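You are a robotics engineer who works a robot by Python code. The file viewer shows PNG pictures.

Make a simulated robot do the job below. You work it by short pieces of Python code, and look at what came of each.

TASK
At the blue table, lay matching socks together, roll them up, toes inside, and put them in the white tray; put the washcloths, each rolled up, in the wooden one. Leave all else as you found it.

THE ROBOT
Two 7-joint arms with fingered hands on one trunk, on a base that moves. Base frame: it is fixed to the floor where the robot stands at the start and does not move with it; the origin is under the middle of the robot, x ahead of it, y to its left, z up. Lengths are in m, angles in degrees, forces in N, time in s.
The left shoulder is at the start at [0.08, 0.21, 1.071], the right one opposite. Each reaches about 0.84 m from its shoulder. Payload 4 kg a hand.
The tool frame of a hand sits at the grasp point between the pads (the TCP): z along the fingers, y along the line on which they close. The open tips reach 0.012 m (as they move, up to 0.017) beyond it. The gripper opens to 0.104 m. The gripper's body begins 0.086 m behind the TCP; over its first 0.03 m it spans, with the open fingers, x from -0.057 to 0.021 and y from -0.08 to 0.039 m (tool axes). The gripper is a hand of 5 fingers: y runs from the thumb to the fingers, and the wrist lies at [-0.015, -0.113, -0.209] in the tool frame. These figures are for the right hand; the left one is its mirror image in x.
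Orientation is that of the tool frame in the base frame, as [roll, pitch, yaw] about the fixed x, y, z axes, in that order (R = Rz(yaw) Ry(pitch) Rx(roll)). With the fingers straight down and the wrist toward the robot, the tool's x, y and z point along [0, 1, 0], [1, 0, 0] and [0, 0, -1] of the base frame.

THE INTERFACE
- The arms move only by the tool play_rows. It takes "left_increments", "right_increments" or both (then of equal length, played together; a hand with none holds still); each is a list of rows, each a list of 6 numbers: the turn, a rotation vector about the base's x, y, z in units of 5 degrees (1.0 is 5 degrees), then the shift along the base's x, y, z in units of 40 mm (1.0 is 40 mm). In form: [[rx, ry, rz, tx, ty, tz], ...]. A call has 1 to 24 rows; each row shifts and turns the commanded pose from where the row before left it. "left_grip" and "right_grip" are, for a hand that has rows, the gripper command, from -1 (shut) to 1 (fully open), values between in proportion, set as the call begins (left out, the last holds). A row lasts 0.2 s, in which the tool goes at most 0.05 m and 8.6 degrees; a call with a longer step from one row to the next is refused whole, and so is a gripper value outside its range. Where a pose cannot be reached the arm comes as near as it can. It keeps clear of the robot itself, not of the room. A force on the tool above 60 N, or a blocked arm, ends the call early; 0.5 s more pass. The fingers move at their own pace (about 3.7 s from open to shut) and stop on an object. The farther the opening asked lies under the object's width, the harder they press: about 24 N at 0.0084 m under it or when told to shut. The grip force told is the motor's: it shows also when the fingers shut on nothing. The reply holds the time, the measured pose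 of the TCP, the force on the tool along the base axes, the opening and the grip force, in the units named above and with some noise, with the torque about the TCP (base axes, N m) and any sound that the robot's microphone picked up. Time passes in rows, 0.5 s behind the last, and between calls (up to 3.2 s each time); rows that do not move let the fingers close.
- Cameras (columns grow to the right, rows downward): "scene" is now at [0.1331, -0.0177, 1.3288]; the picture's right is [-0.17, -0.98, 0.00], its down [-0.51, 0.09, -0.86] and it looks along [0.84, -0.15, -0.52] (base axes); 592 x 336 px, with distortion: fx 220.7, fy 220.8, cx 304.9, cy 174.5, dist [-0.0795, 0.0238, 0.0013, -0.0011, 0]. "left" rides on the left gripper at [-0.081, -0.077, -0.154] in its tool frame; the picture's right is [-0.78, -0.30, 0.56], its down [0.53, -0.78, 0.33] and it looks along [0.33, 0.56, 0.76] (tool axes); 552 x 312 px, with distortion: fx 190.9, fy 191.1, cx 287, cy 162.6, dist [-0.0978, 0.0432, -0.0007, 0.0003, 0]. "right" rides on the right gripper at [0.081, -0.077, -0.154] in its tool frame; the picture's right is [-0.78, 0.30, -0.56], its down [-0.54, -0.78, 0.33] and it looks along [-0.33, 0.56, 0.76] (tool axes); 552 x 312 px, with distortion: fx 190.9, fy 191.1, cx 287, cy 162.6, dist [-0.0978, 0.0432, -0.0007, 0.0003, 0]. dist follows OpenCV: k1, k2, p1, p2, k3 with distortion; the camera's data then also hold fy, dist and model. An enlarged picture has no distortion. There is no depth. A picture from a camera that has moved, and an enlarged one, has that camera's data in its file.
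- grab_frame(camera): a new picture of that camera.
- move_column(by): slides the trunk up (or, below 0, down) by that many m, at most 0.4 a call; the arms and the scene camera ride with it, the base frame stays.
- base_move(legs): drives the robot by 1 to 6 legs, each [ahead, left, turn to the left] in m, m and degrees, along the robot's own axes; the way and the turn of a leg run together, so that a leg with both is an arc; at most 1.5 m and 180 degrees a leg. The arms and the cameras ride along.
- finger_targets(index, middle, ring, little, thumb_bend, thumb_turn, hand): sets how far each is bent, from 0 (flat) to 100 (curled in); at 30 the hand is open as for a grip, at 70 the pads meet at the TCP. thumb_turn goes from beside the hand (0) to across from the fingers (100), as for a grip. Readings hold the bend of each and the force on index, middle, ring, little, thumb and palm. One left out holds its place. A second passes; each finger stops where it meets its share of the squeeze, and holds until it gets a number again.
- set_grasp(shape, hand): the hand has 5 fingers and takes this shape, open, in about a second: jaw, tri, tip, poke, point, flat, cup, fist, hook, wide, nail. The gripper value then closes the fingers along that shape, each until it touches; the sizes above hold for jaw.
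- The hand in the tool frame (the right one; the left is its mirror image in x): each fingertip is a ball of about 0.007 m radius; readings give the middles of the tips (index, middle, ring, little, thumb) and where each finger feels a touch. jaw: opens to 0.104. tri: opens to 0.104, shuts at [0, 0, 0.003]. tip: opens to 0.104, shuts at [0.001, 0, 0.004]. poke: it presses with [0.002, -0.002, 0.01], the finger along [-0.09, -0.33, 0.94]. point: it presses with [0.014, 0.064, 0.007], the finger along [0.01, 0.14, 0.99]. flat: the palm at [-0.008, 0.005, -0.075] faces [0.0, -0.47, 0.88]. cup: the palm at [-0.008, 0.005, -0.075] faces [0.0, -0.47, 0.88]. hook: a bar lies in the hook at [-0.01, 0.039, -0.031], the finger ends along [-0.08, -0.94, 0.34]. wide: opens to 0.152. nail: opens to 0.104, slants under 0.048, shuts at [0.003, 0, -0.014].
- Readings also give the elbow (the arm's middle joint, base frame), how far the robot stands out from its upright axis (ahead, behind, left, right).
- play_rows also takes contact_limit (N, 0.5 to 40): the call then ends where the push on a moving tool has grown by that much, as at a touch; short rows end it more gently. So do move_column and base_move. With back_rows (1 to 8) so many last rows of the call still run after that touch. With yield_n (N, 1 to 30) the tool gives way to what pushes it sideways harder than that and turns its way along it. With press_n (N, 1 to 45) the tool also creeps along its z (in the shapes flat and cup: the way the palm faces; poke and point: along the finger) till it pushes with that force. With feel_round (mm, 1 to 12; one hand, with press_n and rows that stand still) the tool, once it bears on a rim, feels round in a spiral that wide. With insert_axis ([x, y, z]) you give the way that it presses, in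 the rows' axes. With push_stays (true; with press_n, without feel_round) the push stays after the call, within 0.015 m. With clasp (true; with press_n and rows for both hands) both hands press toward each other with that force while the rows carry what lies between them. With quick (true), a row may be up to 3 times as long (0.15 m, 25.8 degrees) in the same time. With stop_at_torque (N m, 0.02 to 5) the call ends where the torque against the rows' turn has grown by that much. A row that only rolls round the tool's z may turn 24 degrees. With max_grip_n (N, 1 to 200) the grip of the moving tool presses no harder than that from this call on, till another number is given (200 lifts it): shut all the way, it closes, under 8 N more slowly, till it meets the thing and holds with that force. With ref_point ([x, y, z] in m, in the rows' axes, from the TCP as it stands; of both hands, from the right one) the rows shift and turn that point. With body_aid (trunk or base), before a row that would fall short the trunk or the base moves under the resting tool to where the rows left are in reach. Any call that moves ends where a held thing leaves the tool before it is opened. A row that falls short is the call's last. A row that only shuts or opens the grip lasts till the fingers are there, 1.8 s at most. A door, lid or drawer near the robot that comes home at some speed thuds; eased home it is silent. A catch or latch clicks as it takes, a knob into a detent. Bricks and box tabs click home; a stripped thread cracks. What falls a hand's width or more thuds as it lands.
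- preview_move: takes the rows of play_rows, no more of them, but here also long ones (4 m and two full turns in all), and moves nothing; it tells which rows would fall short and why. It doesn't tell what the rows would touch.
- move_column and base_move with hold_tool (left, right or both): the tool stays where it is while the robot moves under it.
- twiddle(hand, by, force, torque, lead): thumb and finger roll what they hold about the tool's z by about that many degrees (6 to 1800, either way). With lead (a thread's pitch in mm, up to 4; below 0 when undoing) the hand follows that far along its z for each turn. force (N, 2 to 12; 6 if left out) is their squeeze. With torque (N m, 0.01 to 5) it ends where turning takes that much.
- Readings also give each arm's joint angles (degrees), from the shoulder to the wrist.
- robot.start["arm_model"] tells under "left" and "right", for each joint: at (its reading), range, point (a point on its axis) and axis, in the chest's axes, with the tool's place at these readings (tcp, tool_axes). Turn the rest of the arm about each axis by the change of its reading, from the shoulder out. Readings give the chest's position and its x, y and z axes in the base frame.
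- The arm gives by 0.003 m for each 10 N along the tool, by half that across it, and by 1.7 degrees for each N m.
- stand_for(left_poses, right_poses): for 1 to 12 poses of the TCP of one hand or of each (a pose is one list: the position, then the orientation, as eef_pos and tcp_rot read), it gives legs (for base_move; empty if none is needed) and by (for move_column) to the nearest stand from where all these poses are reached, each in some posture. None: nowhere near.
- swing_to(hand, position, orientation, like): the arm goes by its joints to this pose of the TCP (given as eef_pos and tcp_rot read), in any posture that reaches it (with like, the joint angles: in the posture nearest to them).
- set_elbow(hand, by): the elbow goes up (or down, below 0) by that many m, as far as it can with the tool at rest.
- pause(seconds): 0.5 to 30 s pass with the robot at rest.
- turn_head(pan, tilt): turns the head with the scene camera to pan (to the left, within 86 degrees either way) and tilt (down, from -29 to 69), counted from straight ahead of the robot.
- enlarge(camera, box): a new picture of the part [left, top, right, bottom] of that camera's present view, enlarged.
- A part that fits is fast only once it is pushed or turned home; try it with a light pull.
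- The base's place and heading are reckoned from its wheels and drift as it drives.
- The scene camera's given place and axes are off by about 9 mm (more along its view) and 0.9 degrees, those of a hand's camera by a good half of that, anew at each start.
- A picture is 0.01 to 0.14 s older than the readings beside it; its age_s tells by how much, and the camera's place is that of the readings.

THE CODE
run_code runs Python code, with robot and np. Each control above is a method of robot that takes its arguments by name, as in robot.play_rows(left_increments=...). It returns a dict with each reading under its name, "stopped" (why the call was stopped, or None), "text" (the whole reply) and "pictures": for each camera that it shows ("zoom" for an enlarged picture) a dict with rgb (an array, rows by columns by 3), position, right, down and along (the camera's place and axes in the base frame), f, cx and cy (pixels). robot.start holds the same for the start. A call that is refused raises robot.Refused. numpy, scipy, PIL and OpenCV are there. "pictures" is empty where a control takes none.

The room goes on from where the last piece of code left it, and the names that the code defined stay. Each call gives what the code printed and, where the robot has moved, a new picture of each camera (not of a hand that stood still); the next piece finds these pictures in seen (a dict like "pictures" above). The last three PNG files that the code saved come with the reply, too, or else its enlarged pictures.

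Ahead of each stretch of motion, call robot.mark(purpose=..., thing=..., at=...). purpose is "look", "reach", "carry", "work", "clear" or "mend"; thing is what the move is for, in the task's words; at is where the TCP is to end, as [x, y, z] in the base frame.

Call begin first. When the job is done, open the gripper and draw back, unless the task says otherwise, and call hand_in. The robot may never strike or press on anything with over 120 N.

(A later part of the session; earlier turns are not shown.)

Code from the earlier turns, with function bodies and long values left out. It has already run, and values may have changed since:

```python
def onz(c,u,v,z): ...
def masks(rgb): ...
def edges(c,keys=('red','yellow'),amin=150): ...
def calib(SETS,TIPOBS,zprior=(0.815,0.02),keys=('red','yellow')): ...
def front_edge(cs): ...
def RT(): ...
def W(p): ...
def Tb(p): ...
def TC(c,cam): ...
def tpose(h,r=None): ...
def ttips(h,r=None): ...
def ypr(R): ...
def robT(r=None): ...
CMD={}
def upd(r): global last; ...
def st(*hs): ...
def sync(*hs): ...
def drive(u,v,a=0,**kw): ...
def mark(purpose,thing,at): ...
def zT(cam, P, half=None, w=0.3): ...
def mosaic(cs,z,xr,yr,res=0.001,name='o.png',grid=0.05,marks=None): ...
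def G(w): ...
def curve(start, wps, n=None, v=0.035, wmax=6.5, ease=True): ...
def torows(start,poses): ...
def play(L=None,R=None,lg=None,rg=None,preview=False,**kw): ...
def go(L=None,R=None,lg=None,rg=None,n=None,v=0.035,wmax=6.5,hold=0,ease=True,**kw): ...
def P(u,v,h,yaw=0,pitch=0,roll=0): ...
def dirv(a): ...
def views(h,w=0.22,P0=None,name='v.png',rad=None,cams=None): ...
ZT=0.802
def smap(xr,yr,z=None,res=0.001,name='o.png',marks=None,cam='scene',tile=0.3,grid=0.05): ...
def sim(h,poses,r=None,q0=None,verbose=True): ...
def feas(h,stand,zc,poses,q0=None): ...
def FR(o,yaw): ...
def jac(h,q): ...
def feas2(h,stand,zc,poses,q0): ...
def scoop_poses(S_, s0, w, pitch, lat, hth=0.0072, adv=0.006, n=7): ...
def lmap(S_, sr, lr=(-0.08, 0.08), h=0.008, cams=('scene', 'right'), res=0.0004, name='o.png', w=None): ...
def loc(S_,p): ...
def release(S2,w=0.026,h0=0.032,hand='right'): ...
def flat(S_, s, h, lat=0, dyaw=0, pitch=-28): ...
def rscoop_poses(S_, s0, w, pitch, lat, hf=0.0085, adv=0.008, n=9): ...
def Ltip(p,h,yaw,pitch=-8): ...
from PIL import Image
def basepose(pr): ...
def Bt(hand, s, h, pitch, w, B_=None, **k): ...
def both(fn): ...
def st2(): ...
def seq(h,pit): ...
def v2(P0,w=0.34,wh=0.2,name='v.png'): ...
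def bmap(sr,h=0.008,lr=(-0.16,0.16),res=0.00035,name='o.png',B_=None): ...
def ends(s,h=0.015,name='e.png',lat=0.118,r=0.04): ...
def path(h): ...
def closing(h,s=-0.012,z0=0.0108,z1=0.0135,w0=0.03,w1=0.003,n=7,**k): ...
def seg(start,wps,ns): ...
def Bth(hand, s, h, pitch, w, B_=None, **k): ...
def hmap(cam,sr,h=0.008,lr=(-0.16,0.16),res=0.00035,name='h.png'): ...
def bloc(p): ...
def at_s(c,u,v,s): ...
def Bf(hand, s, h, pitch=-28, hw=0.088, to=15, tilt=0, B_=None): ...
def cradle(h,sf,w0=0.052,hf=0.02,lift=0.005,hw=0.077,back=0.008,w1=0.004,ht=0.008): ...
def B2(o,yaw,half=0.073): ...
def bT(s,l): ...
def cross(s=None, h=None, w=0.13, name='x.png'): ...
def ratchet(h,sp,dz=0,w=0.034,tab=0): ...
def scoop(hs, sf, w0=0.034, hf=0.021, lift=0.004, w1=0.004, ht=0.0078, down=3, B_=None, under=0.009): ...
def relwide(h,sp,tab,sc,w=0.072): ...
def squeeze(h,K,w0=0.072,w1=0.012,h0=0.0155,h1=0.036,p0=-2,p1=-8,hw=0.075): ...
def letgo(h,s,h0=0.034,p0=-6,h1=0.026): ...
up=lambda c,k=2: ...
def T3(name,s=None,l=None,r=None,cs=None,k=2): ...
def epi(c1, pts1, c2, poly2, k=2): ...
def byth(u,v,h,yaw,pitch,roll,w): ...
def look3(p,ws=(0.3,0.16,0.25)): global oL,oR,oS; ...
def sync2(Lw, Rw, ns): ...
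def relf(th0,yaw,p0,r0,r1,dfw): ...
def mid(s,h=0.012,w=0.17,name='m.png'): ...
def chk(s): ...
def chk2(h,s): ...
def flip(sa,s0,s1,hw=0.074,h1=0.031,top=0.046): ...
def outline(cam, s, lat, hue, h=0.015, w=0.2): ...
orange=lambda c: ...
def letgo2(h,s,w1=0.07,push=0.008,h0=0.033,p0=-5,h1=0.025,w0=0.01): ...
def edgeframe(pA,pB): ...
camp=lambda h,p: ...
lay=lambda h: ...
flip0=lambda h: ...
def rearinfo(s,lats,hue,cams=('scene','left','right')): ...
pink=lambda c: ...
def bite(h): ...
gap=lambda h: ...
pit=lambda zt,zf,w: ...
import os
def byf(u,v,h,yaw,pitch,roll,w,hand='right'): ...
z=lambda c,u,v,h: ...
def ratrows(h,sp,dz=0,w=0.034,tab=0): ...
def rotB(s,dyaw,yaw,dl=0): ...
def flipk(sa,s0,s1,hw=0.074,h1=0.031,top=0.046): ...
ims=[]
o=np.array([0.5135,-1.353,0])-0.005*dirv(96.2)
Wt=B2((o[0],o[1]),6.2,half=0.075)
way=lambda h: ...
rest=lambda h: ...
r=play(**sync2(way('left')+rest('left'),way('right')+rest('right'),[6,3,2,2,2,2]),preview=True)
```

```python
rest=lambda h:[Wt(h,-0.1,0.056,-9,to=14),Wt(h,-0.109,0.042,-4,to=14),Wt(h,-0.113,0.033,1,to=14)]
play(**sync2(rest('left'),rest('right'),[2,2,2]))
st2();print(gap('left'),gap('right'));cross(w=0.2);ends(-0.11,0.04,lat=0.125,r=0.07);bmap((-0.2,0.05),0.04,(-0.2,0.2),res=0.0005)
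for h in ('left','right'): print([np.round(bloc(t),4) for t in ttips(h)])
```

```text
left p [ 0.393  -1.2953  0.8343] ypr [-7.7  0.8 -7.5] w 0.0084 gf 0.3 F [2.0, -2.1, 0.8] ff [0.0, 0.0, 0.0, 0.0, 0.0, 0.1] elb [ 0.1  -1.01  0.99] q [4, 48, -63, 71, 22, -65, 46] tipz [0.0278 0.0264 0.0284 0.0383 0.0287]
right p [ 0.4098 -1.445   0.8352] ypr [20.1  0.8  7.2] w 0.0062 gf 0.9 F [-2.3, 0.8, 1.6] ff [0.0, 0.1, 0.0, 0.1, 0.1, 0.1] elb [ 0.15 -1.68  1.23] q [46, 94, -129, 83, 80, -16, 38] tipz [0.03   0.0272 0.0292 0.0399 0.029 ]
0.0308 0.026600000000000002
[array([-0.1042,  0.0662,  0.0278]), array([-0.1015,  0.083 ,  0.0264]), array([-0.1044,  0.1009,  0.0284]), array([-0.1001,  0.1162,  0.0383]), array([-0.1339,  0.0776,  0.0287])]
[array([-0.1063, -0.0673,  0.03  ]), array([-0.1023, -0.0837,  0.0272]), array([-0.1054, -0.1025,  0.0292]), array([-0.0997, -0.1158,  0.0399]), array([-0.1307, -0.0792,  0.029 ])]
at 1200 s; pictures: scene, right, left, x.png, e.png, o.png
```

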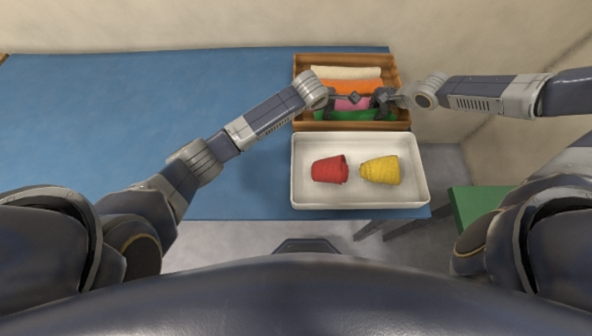

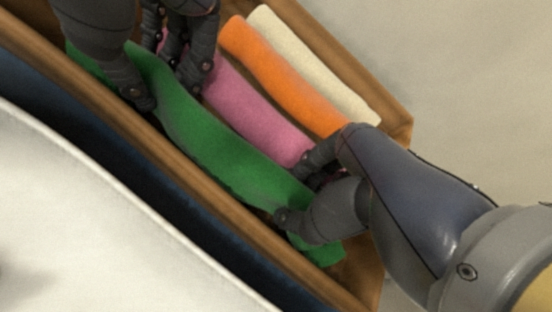

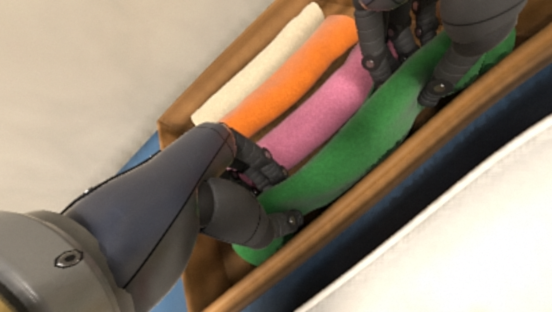

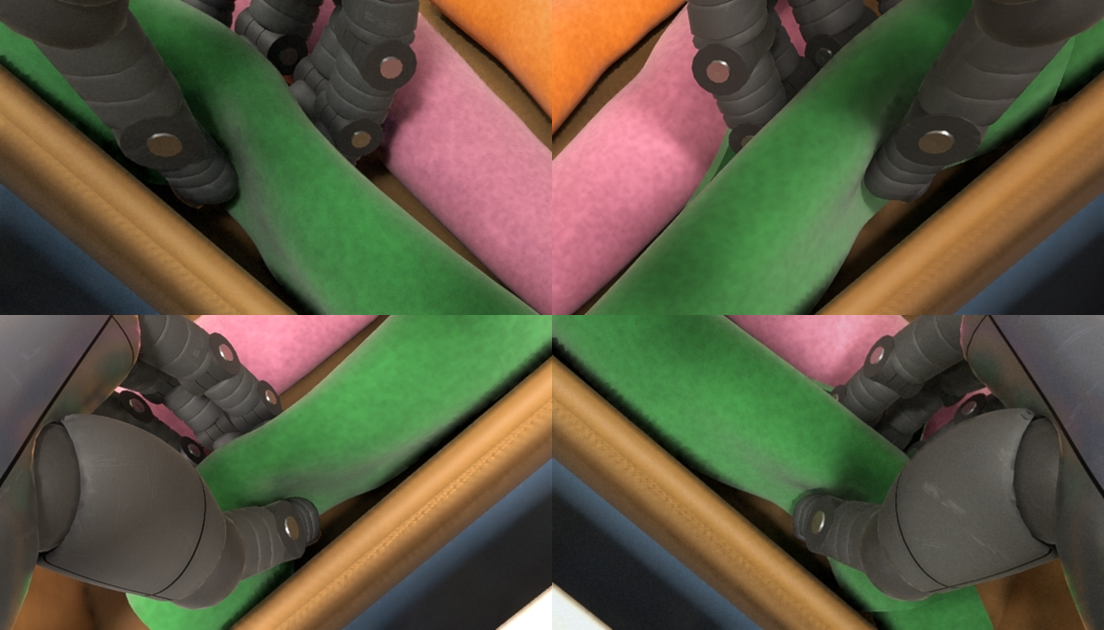

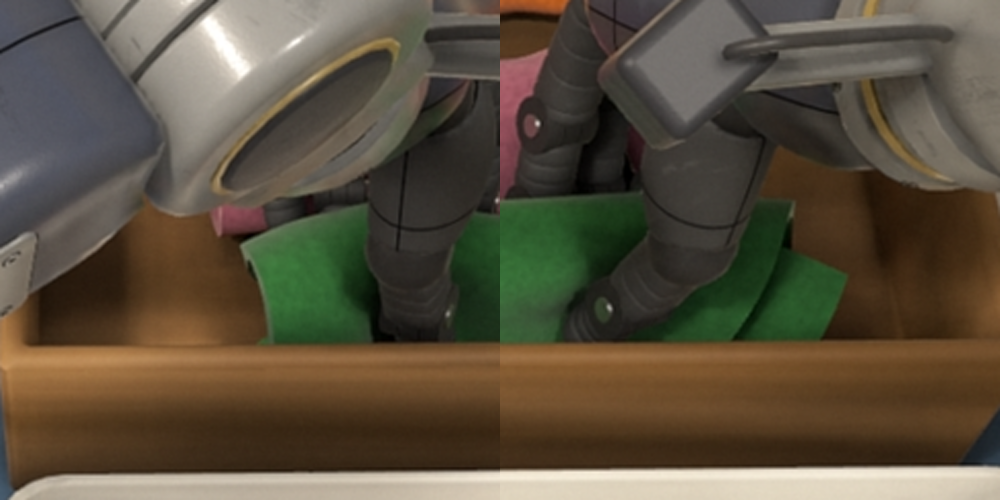

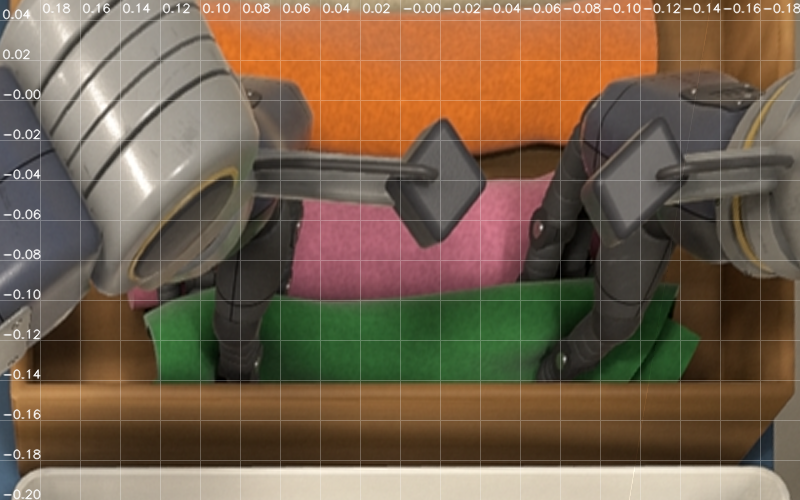

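```python
def rel3(h):
    ws=[0.014,0.016,0.022,0.028,0.033,0.039,0.044,0.05,0.052];ps=[1,1,1,0,-2,-4,-6,-7,-8];out=[]
    for i,(w_,p) in enumerate(zip(ws,ps)):
        g=i/8;st_=-0.129+0.001*g;ht=0.029+0.008*max(0,(i-3)/5);d=w_+0.015
        out.append(Bt(h,st_+d*np.cos(np.radians(p)),ht-d*np.sin(np.radians(p)),p,w_,to=14))
    return out
for h in ('left','right'):
    for p,R in rel3(h)[::2]: print(h,np.round(bloc(p),4),np.round(bloc(p+R@[0,-0.0335,0.003]),4))
mark('clear','green washcloth roll',Wt('right',-0.11,0.14)[0])
play(**both(rel3),lg=G(0.052),rg=G(0.052))
st2();cross(-0.105,0.035,w=0.22);bmap((-0.2,0.05),0.04,(-0.2,0.2),res=0.0005)
for h in ('left','right'): print([np.round(bloc(t),4) for t in ttips(h)])
```

```text
left [-0.1139  0.075   0.0327] [-0.1465  0.0827  0.0303]
left [-0.1095  0.075   0.0326] [-0.1422  0.0827  0.0302]
left [-0.1038  0.075   0.0354] [-0.1363  0.0827  0.0313]
left [-0.0983  0.075   0.0409] [-0.1304  0.0827  0.0346]
left [-0.0943  0.075   0.0457] [-0.1261  0.0827  0.0383]
right [-0.1139 -0.075   0.0327] [-0.1465 -0.0827  0.0303]
right [-0.1095 -0.075   0.0326] [-0.1422 -0.0827  0.0302]
right [-0.1038 -0.075   0.0354] [-0.1363 -0.0827  0.0313]
right [-0.0983 -0.075   0.0409] [-0.1304 -0.0827  0.0346]
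right [-0.0943 -0.075   0.0457] [-0.1261 -0.0827  0.0383]
left p [ 0.4123 -1.2938  0.8473] ypr [-8.  -7.8 -5.1] w 0.0521 gf 0.0 F [0.1, -1.3, -1.5] ff [0.0, 0.0, 0.0, 0.0, 0.0, 0.0] elb [ 0.09 -1.01  0.99] q [5, 47, -64, 73, 13, -60, 49] tipz [0.046  0.0446 0.0473 0.0581 0.0369]
right p [ 0.4281 -1.4432  0.8479] ypr [20.3 -8.   5.1] w 0.0524 gf 0.1 F [-2.3, -0.2, 0.8] ff [0.0, 0.0, 0.0, 0.1, 0.1, 0.1] elb [ 0.12 -1.71  1.18] q [53, 85, -119, 86, 53, -20, 49] tipz [0.0471 0.0457 0.0486 0.0586 0.0382]
[array([-0.0636,  0.0609,  0.046 ]), array([-0.0593,  0.0768,  0.0446]), array([-0.054 ,  0.0939,  0.0473]), array([-0.0511,  0.1089,  0.0581]), array([-0.1274,  0.0821,  0.0369])]
[array([-0.0639, -0.0619,  0.0471]), array([-0.0589, -0.0769,  0.0457]), array([-0.0545, -0.0947,  0.0486]), array([-0.0502, -0.1103,  0.0586]), array([-0.1269, -0.083 ,  0.0382])]
at 1203 s; pictures: scene, right, left, x.png, o.png
```

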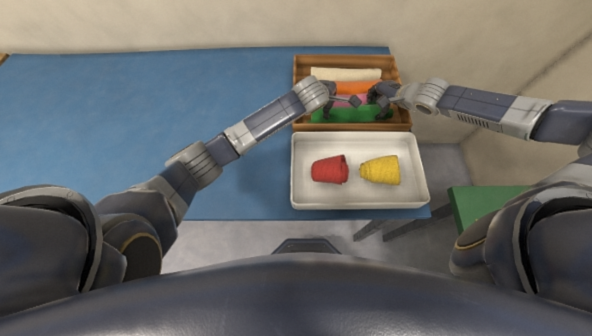

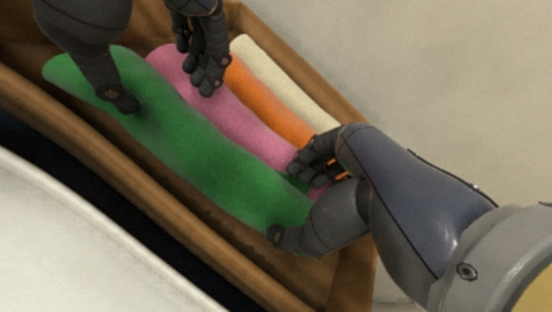

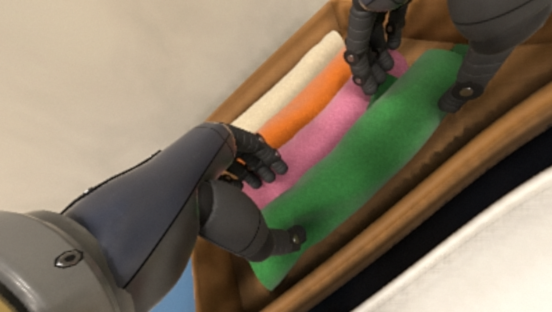

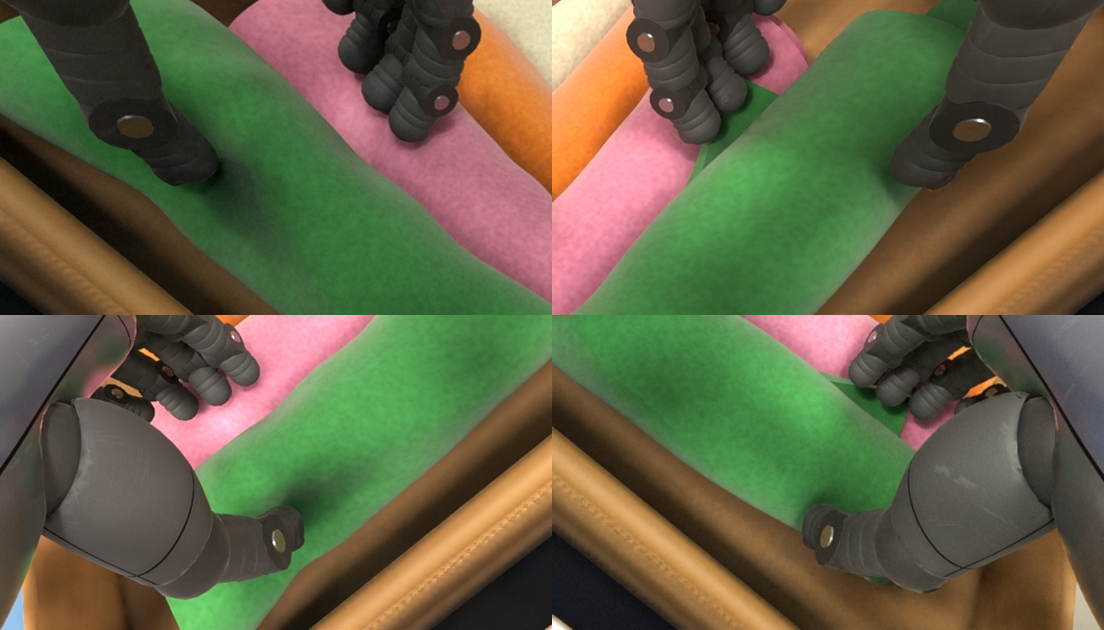

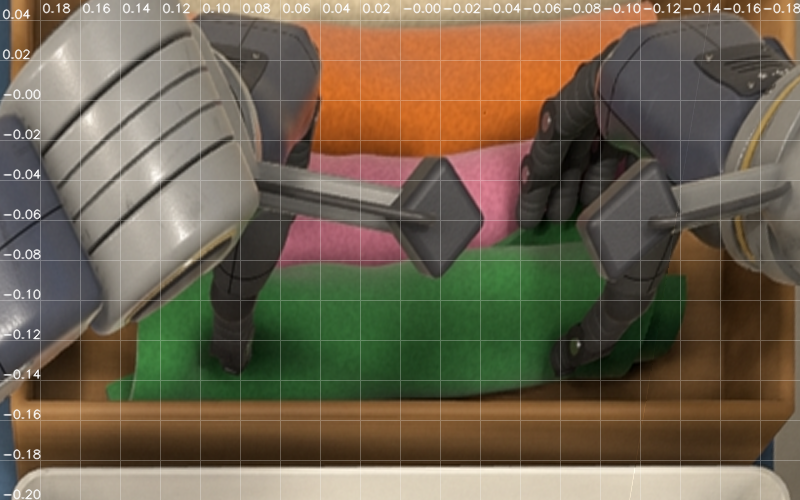

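```python
way=lambda h:[Wt(h,-0.094,0.075,-8,to=14),Wt(h,-0.105,0.125,-8,to=12),Wt(h,-0.135,0.165,-8,to=10)]
k=sync2(way('left'),way('right'),[3,2,3]);r=play(**k,preview=True)
if 'every row is in reach' in r['text']:
    play(**k);st2()
    ims=[]
    for cam_ in ('left','right'):
        c0=TC(robot.grab_frame(camera=cam_)['pictures'][cam_],cam_)
        ims.append(up(zT(cam_,Wt('left',-0.08,0.02,hw=0)[0],w=0.45)))
    Image.fromarray(np.vstack(ims)).save('h.png')
    bmap((-0.22,0.19),0.03,(-0.22,0.22),res=0.0005)
```

```text
every row is in reach
left fingertips at the last pose, as now bent (base frame): [[1.2, -1.287, 0.968], [1.199, -1.27, 0.966], [1.198, -1.253, 0.969], [1.196, -1.237, 0.979], [1.132, -1.286, 0.959]]
right fingertips at the last pose, as now bent (base frame): [[1.232, -1.408, 0.968], [1.239, -1.423, 0.966], [1.247, -1.439, 0.969], [1.254, -1.453, 0.979], [1.174, -1.442, 0.959]]
left p [ 0.3709 -1.2981  0.9675] ypr [-4.1 -7.9 -5.2] w 0.0521 gf 0.1 F [-0.3, -0.2, -0.2] ff [0.0, 0.0, 0.0, 0.0, 0.0, 0.0] elb [ 0.12 -1.01  1.02] q [3, 55, -60, 90, 17, -84, 54] tipz [0.1663 0.1649 0.1675 0.1782 0.1579]
right p [ 0.3874 -1.4473  0.9667] ypr [16.5 -8.2  5.6] w 0.0524 gf 0.0 F [-0.7, -0.5, 0.6] ff [0.0, 0.0, 0.0, 0.0, 0.0, 0.0] elb [ 0.07 -1.74  1.25] q [63, 98, -107, 104, 64, -32, 51] tipz [0.1661 0.1646 0.1673 0.1772 0.1569]
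at 1206 s; pictures: scene, right, left, h.png, o.png
```

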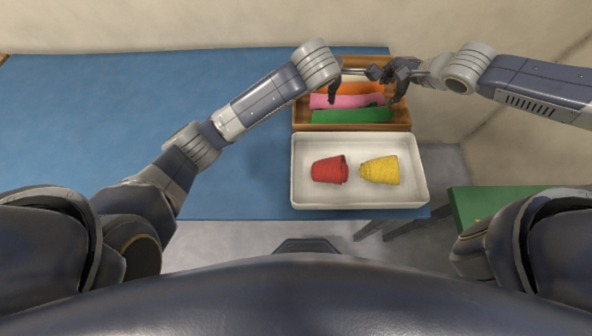

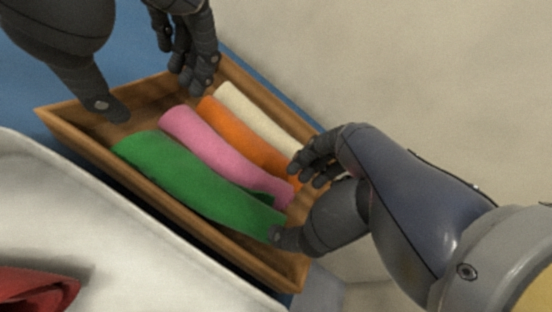

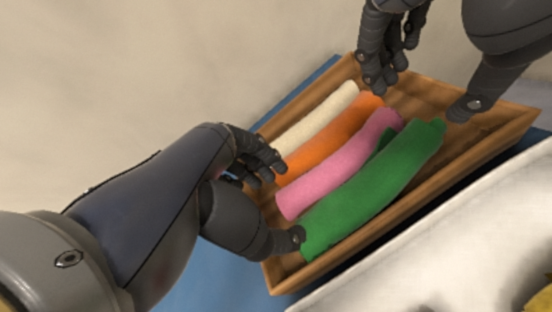

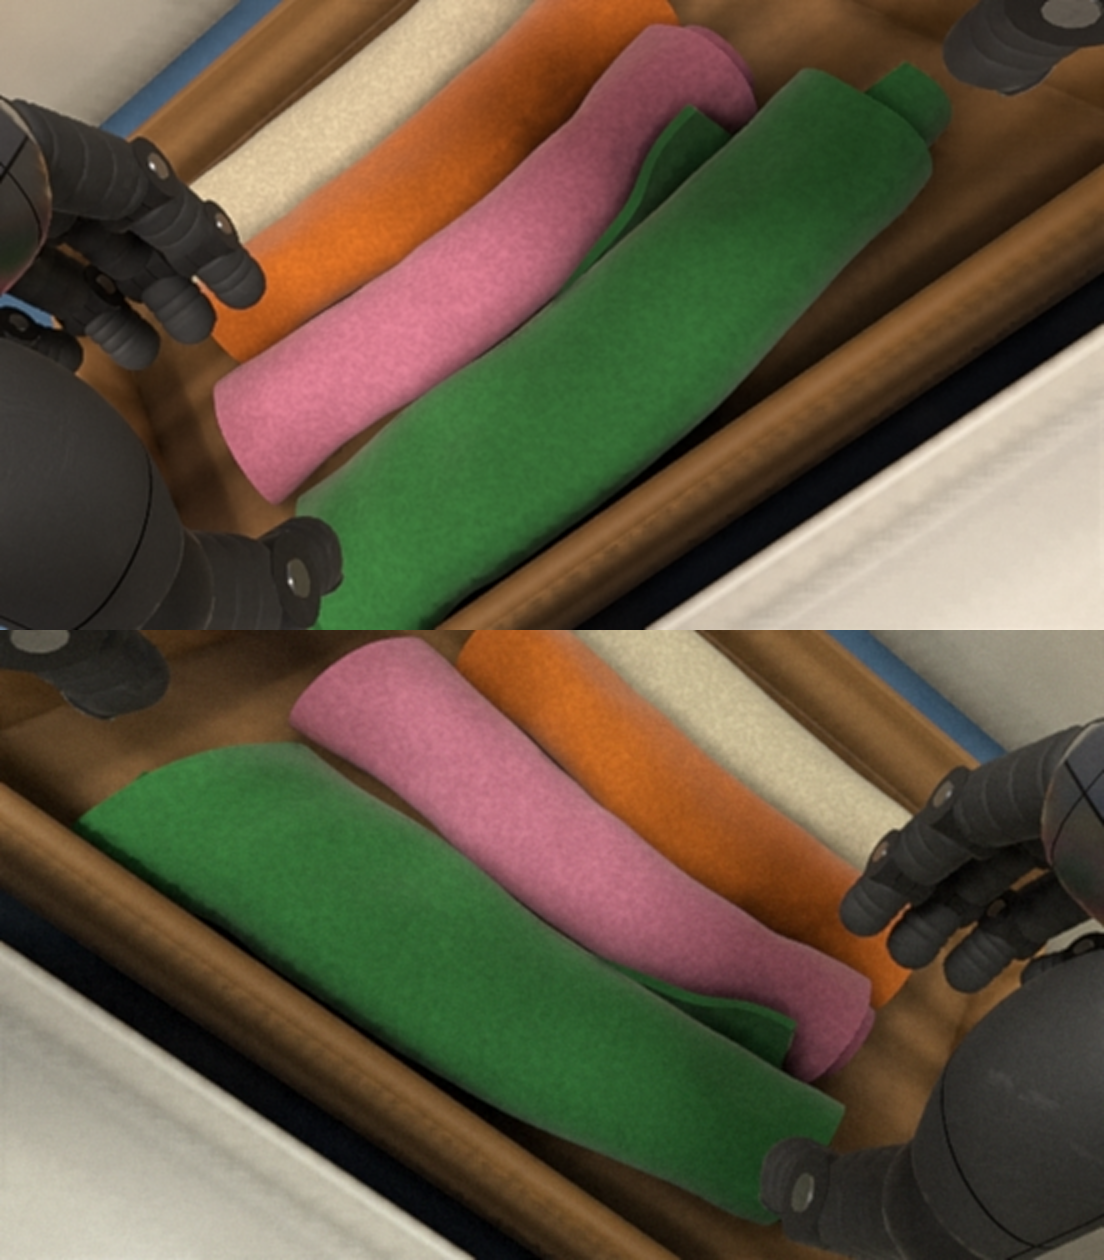

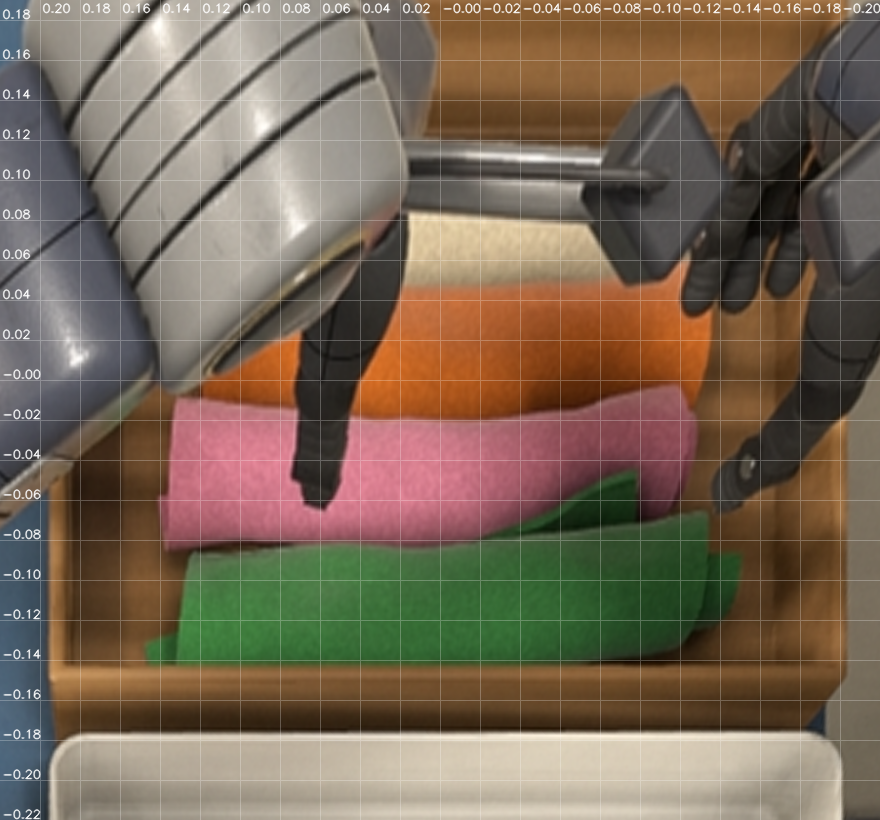

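```python
c=TC(robot.grab_frame(camera='scene')['pictures']['scene'],'scene')
for uv in ((460,145),(470,180),(420,145)): print(uv,np.round(onz(c,uv[0],uv[1],0.0),3))
def Tp(s,lat,h,yaw,pitch=0,roll=0):
    o=(Wt('left',s,0)[0]+Wt('right',s,0)[0])/2+lat*dirv(96.2);return P(o[0],o[1],h,yaw+6.2,pitch,roll)
Lw=[Tp(-0.135,0.2,0.175,-28,-5,-3),Tp(-0.12,0.33,0.17,-50,0,0)]
Rw=[Tp(-0.14,-0.17,0.175,28,-5,3),Tp(-0.13,-0.27,0.175,50,0,0)]
r=go(L=Lw,R=Rw,preview=True)
o=sim('right',curve(CMD['right'],Rw,8),verbose=False)
for x in o[::2]+[o[-1]]: print(x[0].round(),x[3][3].round(2),x[3][5].round(2))
print(robT())
```

```text
(460, 145) [ 0.914 -2.373  0.   ]
(470, 180) [ 0.62  -2.392  0.   ]
(420, 145) [ 0.876 -2.05   0.   ]
every row is in reach
left fingertips at the last pose, as now bent (base frame): [[1.139, -1.057, 0.968], [1.149, -1.043, 0.968], [1.16, -1.029, 0.972], [1.169, -1.018, 0.984], [1.088, -1.013, 0.969]]
right fingertips at the last pose, as now bent (base frame): [[1.268, -1.583, 0.973], [1.283, -1.59, 0.973], [1.299, -1.596, 0.977], [1.313, -1.601, 0.989], [1.245, -1.646, 0.974]]
[  63.  100. -107.  102.   71.  -30.   42.] [ 0.07 -1.74  1.26] [ 0.27 -1.54  1.16]
[ 72.  91. -97.  92.  99. -41.  -7.] [ 0.03 -1.76  1.21] [ 0.29 -1.61  1.17]
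[ 72.  86. -90.  78. 111. -57. -38.] [ 0.03 -1.76  1.18] [ 0.32 -1.68  1.18]
[ 66.  86. -86.  60. 116. -71. -60.] [ 0.06 -1.75  1.18] [ 0.36 -1.74  1.19]
[ 65.  86. -86.  57. 117. -73. -64.] [ 0.06 -1.75  1.18] [ 0.36 -1.74  1.19]
[-0.1714 -1.2777  5.6   ]
at 1206 s; pictures: scene
```

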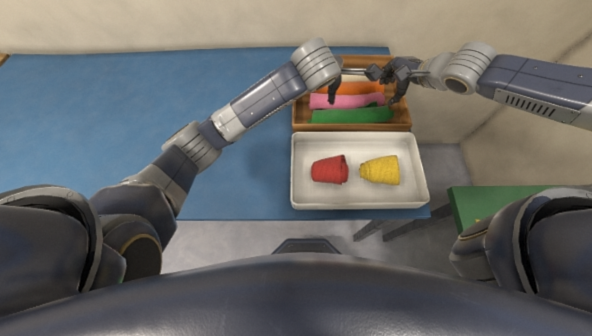

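```python
mark('clear','green washcloth roll',Rw[-1][0]);go(L=Lw,R=Rw,lg=G(0.08),rg=G(0.08),v=0.035);st2()
bmap((-0.48,0.2),0.03,(-0.24,0.24),res=0.0007)
a=zT('left',Wt('left',-0.02,0.025,hw=0.125)[0],w=0.34);b=zT('right',Wt('right',-0.02,0.025,hw=0.12)[0],w=0.34)
Image.fromarray(up(a)).save('l.png');Image.fromarray(up(b)).save('r.png')
```

```text
left p [ 0.3581 -1.0432  0.9724] ypr [-43.7   0.1  -0.3] w 0.078 gf 0.0 F [0.1, -2.8, -0.3] ff [0.1, 0.0, 0.1, 0.1, 0.0, 0.0] elb [ 0.04 -0.87  1.03] q [43, 58, -53, 86, 67, -84, -24] tipz [0.1662 0.1655 0.1706 0.1848 0.1671]
right p [ 0.4135 -1.6402  0.9766] ypr [56.3 -0.5  0.2] w 0.0804 gf 0.0 F [-1.4, 1.0, 0.3] ff [0.1, 0.0, 0.0, 0.1, 0.1, 0.0] elb [ 0.06 -1.75  1.18] q [66, 87, -88, 58, 120, -72, -64] tipz [0.1711 0.1711 0.1747 0.1888 0.1709]
at 1208 s; pictures: scene, right, left, o.png, l.png, r.png
```

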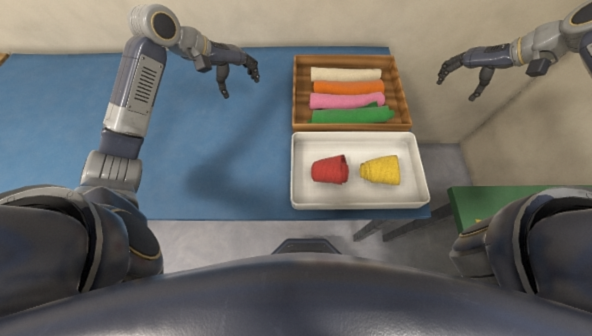

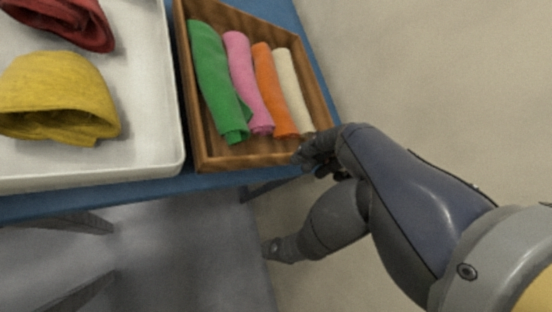

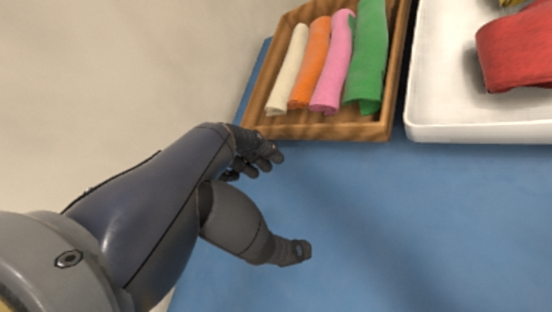

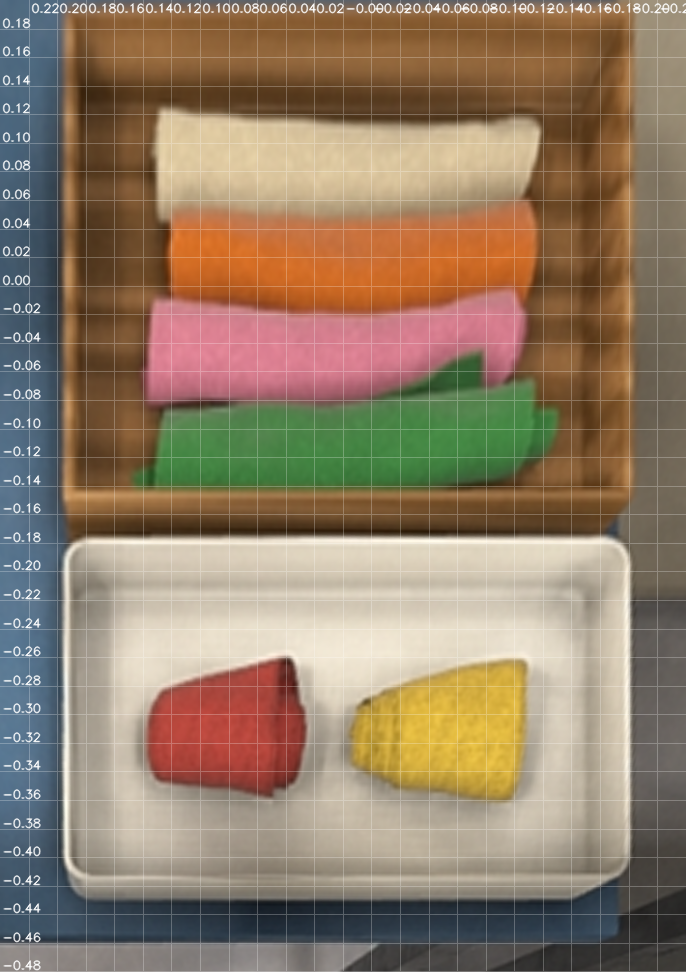

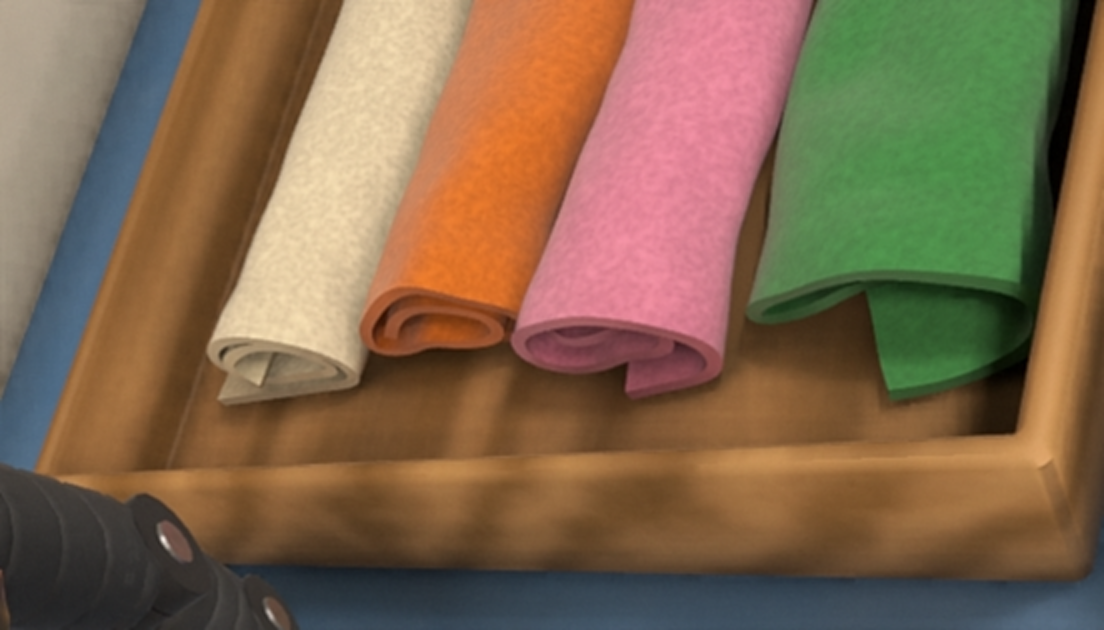

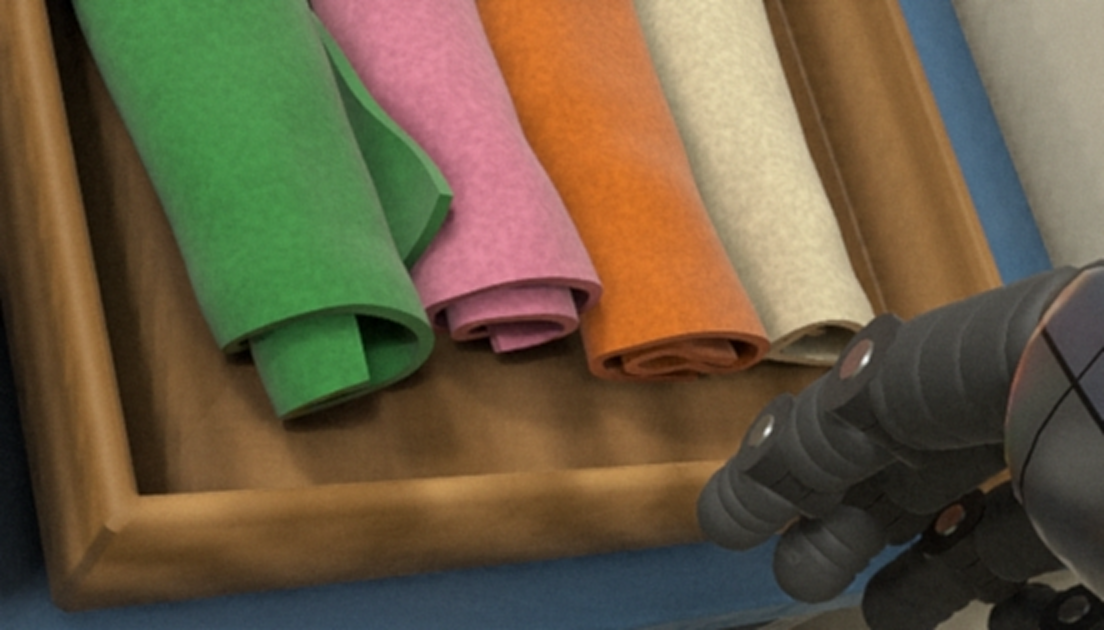

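```python
a=zT('left',Wt('left',-0.11,0.02,hw=0.13)[0],w=0.14);b=zT('right',Wt('right',-0.09,0.02,hw=0.115)[0],w=0.14)
Image.fromarray(up(a)).save('l.png');Image.fromarray(up(b)).save('r.png')
oL,oR=a,b
print(np.round(bloc(a['position']),3),np.round(bloc(b['position']),3))
c=zT('right',Wt('right',-0.31,0.03,hw=0.03)[0],w=0.3);Image.fromarray(up(c)).save('e.png')
```

```text
[-0.232  0.335  0.32 ] [-0.244 -0.278  0.326]
at 1208 s; pictures: l.png, r.png, e.png
```

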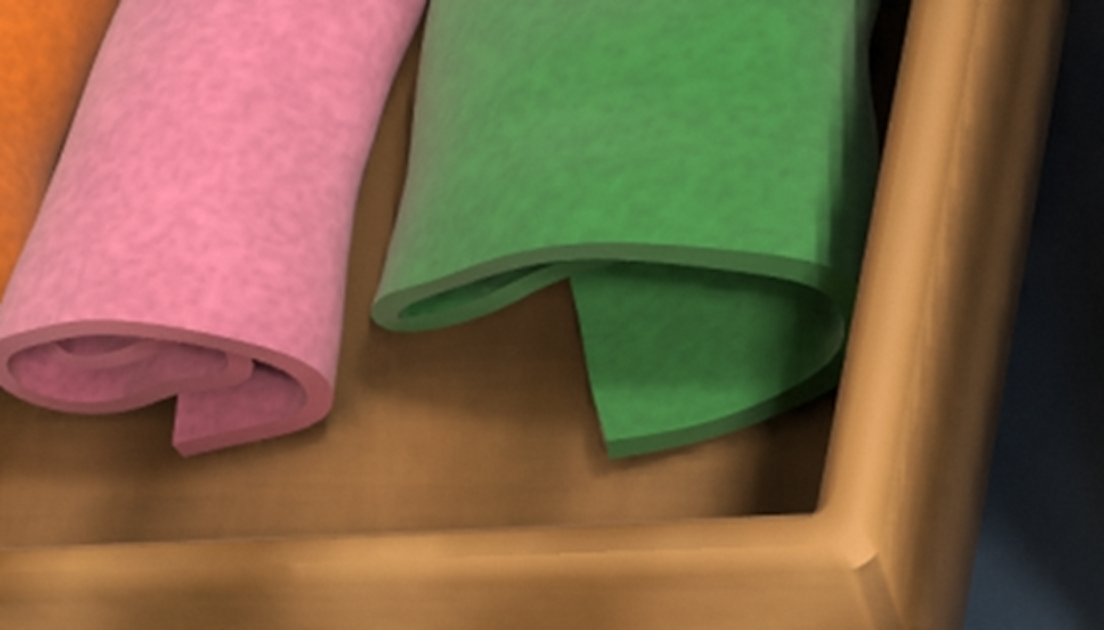

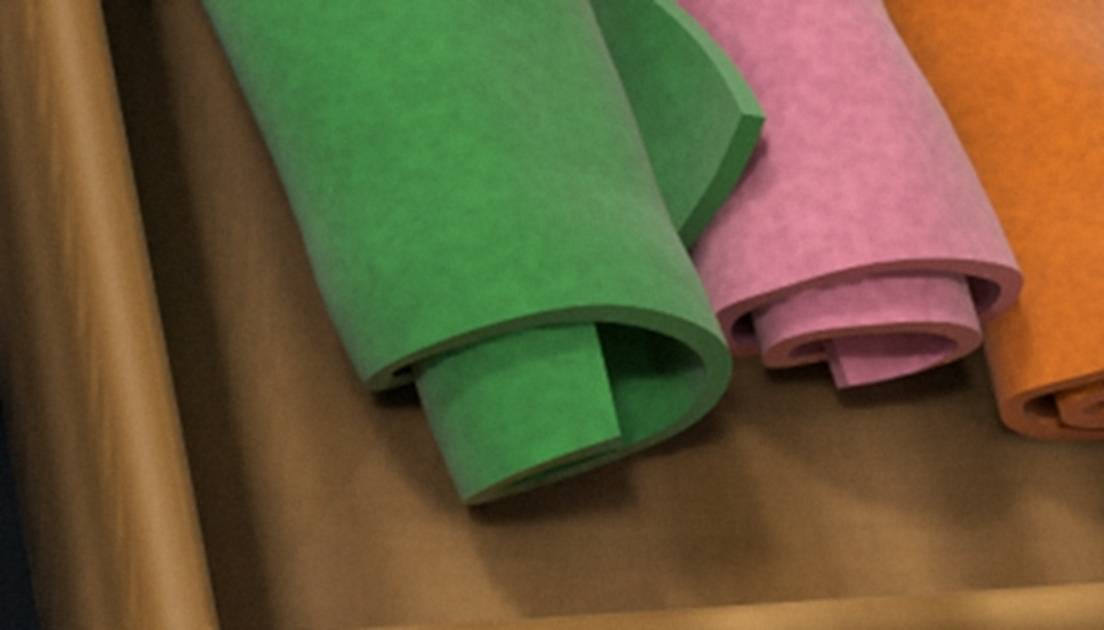

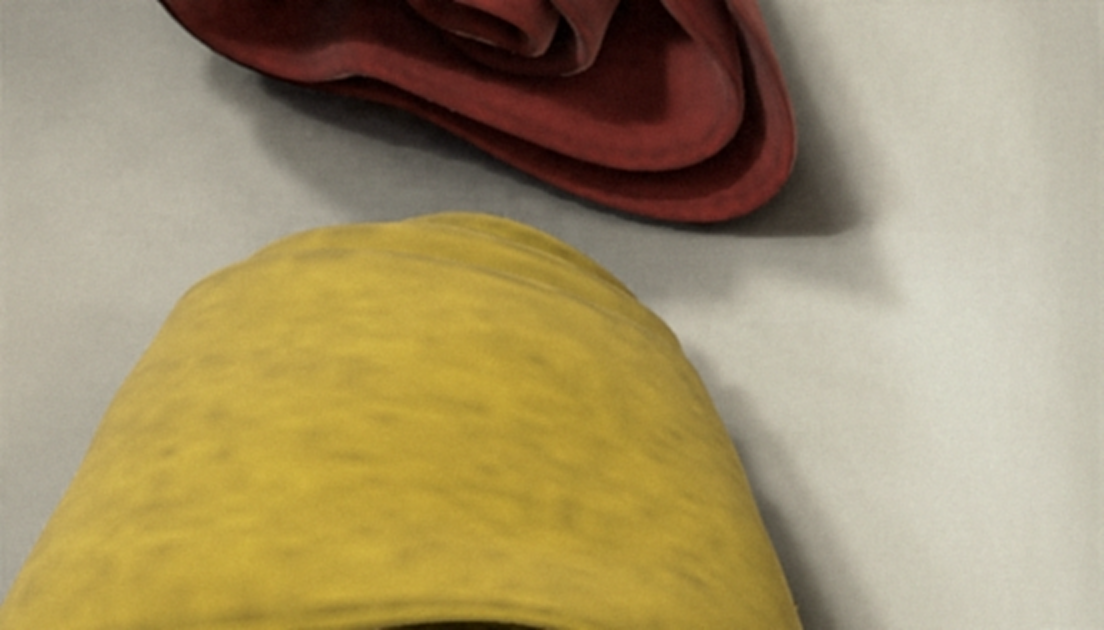

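```python
o=np.array([0.5135,-1.353,0])+0.005*dirv(96.2);Wg=B2((o[0],o[1]),6.2,half=0.075);B=Wg
Lw=[Tp(-0.12,0.2,0.15,-27,0,-4),Wg('left',-0.103,0.105,4,to=10),Wg('left',-0.103,0.08,6,to=10)]
Rw=[Tp(-0.12,-0.16,0.15,27,0,4),Wg('right',-0.103,0.105,4,to=10),Wg('right',-0.103,0.08,6,to=10)]
k=sync2(Lw,Rw,[6,5,2]);r=play(**k,preview=True)
if 'every row is in reach' in r['text']:
    mark('mend','green washcloth roll',Rw[-1][0]);play(**k,lg=G(0.06),rg=G(0.06));st2()
    ims=[]
    for cam_,hh in (('left',0.02),('right',0.02),('left',0.06)):
        hmap(cam_,(-0.19,-0.02),hh,(-0.18,0.2),res=0.0004,name='t.png');ims.append(np.array(Image.open('t.png'))[...,:3])
    Image.fromarray(np.vstack(ims)).save('o.png');os.remove('t.png');cross(-0.11,0.04,w=0.22)
    for h in ('left','right'): print([np.round(bloc(t),4) for t in ttips(h)])
```

```text
every row is in reach
left fingertips at the last pose, as now bent (base frame): [[1.242, -1.268, 0.874], [1.24, -1.251, 0.872], [1.239, -1.234, 0.873], [1.24, -1.217, 0.885], [1.147, -1.27, 0.884]]
right fingertips at the last pose, as now bent (base frame): [[1.272, -1.384, 0.874], [1.279, -1.4, 0.871], [1.287, -1.415, 0.873], [1.294, -1.43, 0.884], [1.189, -1.43, 0.883]]
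left p [ 0.4018 -1.2852  0.8817] ypr [-3.7  5.9 -8.4] w 0.0592 gf 0.1 F [0.4, -0.7, 0.7] ff [0.0, 0.0, 0.0, 0.0, 0.0, 0.0] elb [ 0.12 -1.01  1.02] q [2, 55, -58, 70, 29, -75, 47] tipz [0.0727 0.0703 0.0719 0.0819 0.0811]
right p [ 0.4183 -1.4335  0.8813] ypr [16.1  5.7  8.8] w 0.0603 gf 0.0 F [-1.4, -0.2, 0.3] ff [0.0, 0.1, 0.0, 0.0, 0.0, 0.0] elb [ 0.14 -1.69  1.22] q [47, 93, -115, 83, 87, -34, 33] tipz [0.0733 0.0702 0.0716 0.0811 0.08  ]
[array([-0.0688,  0.0619,  0.0727]), array([-0.0666,  0.0783,  0.0703]), array([-0.0624,  0.0949,  0.0719]), array([-0.056 ,  0.1115,  0.0819]), array([-0.1416,  0.0803,  0.0811])]
[array([-0.0685, -0.0621,  0.0733]), array([-0.065 , -0.0783,  0.0702]), array([-0.062 , -0.0951,  0.0716]), array([-0.0571, -0.1104,  0.0811]), array([-0.1408, -0.082 ,  0.08  ])]
at 1211 s; pictures: scene, right, left, o.png, x.png
```

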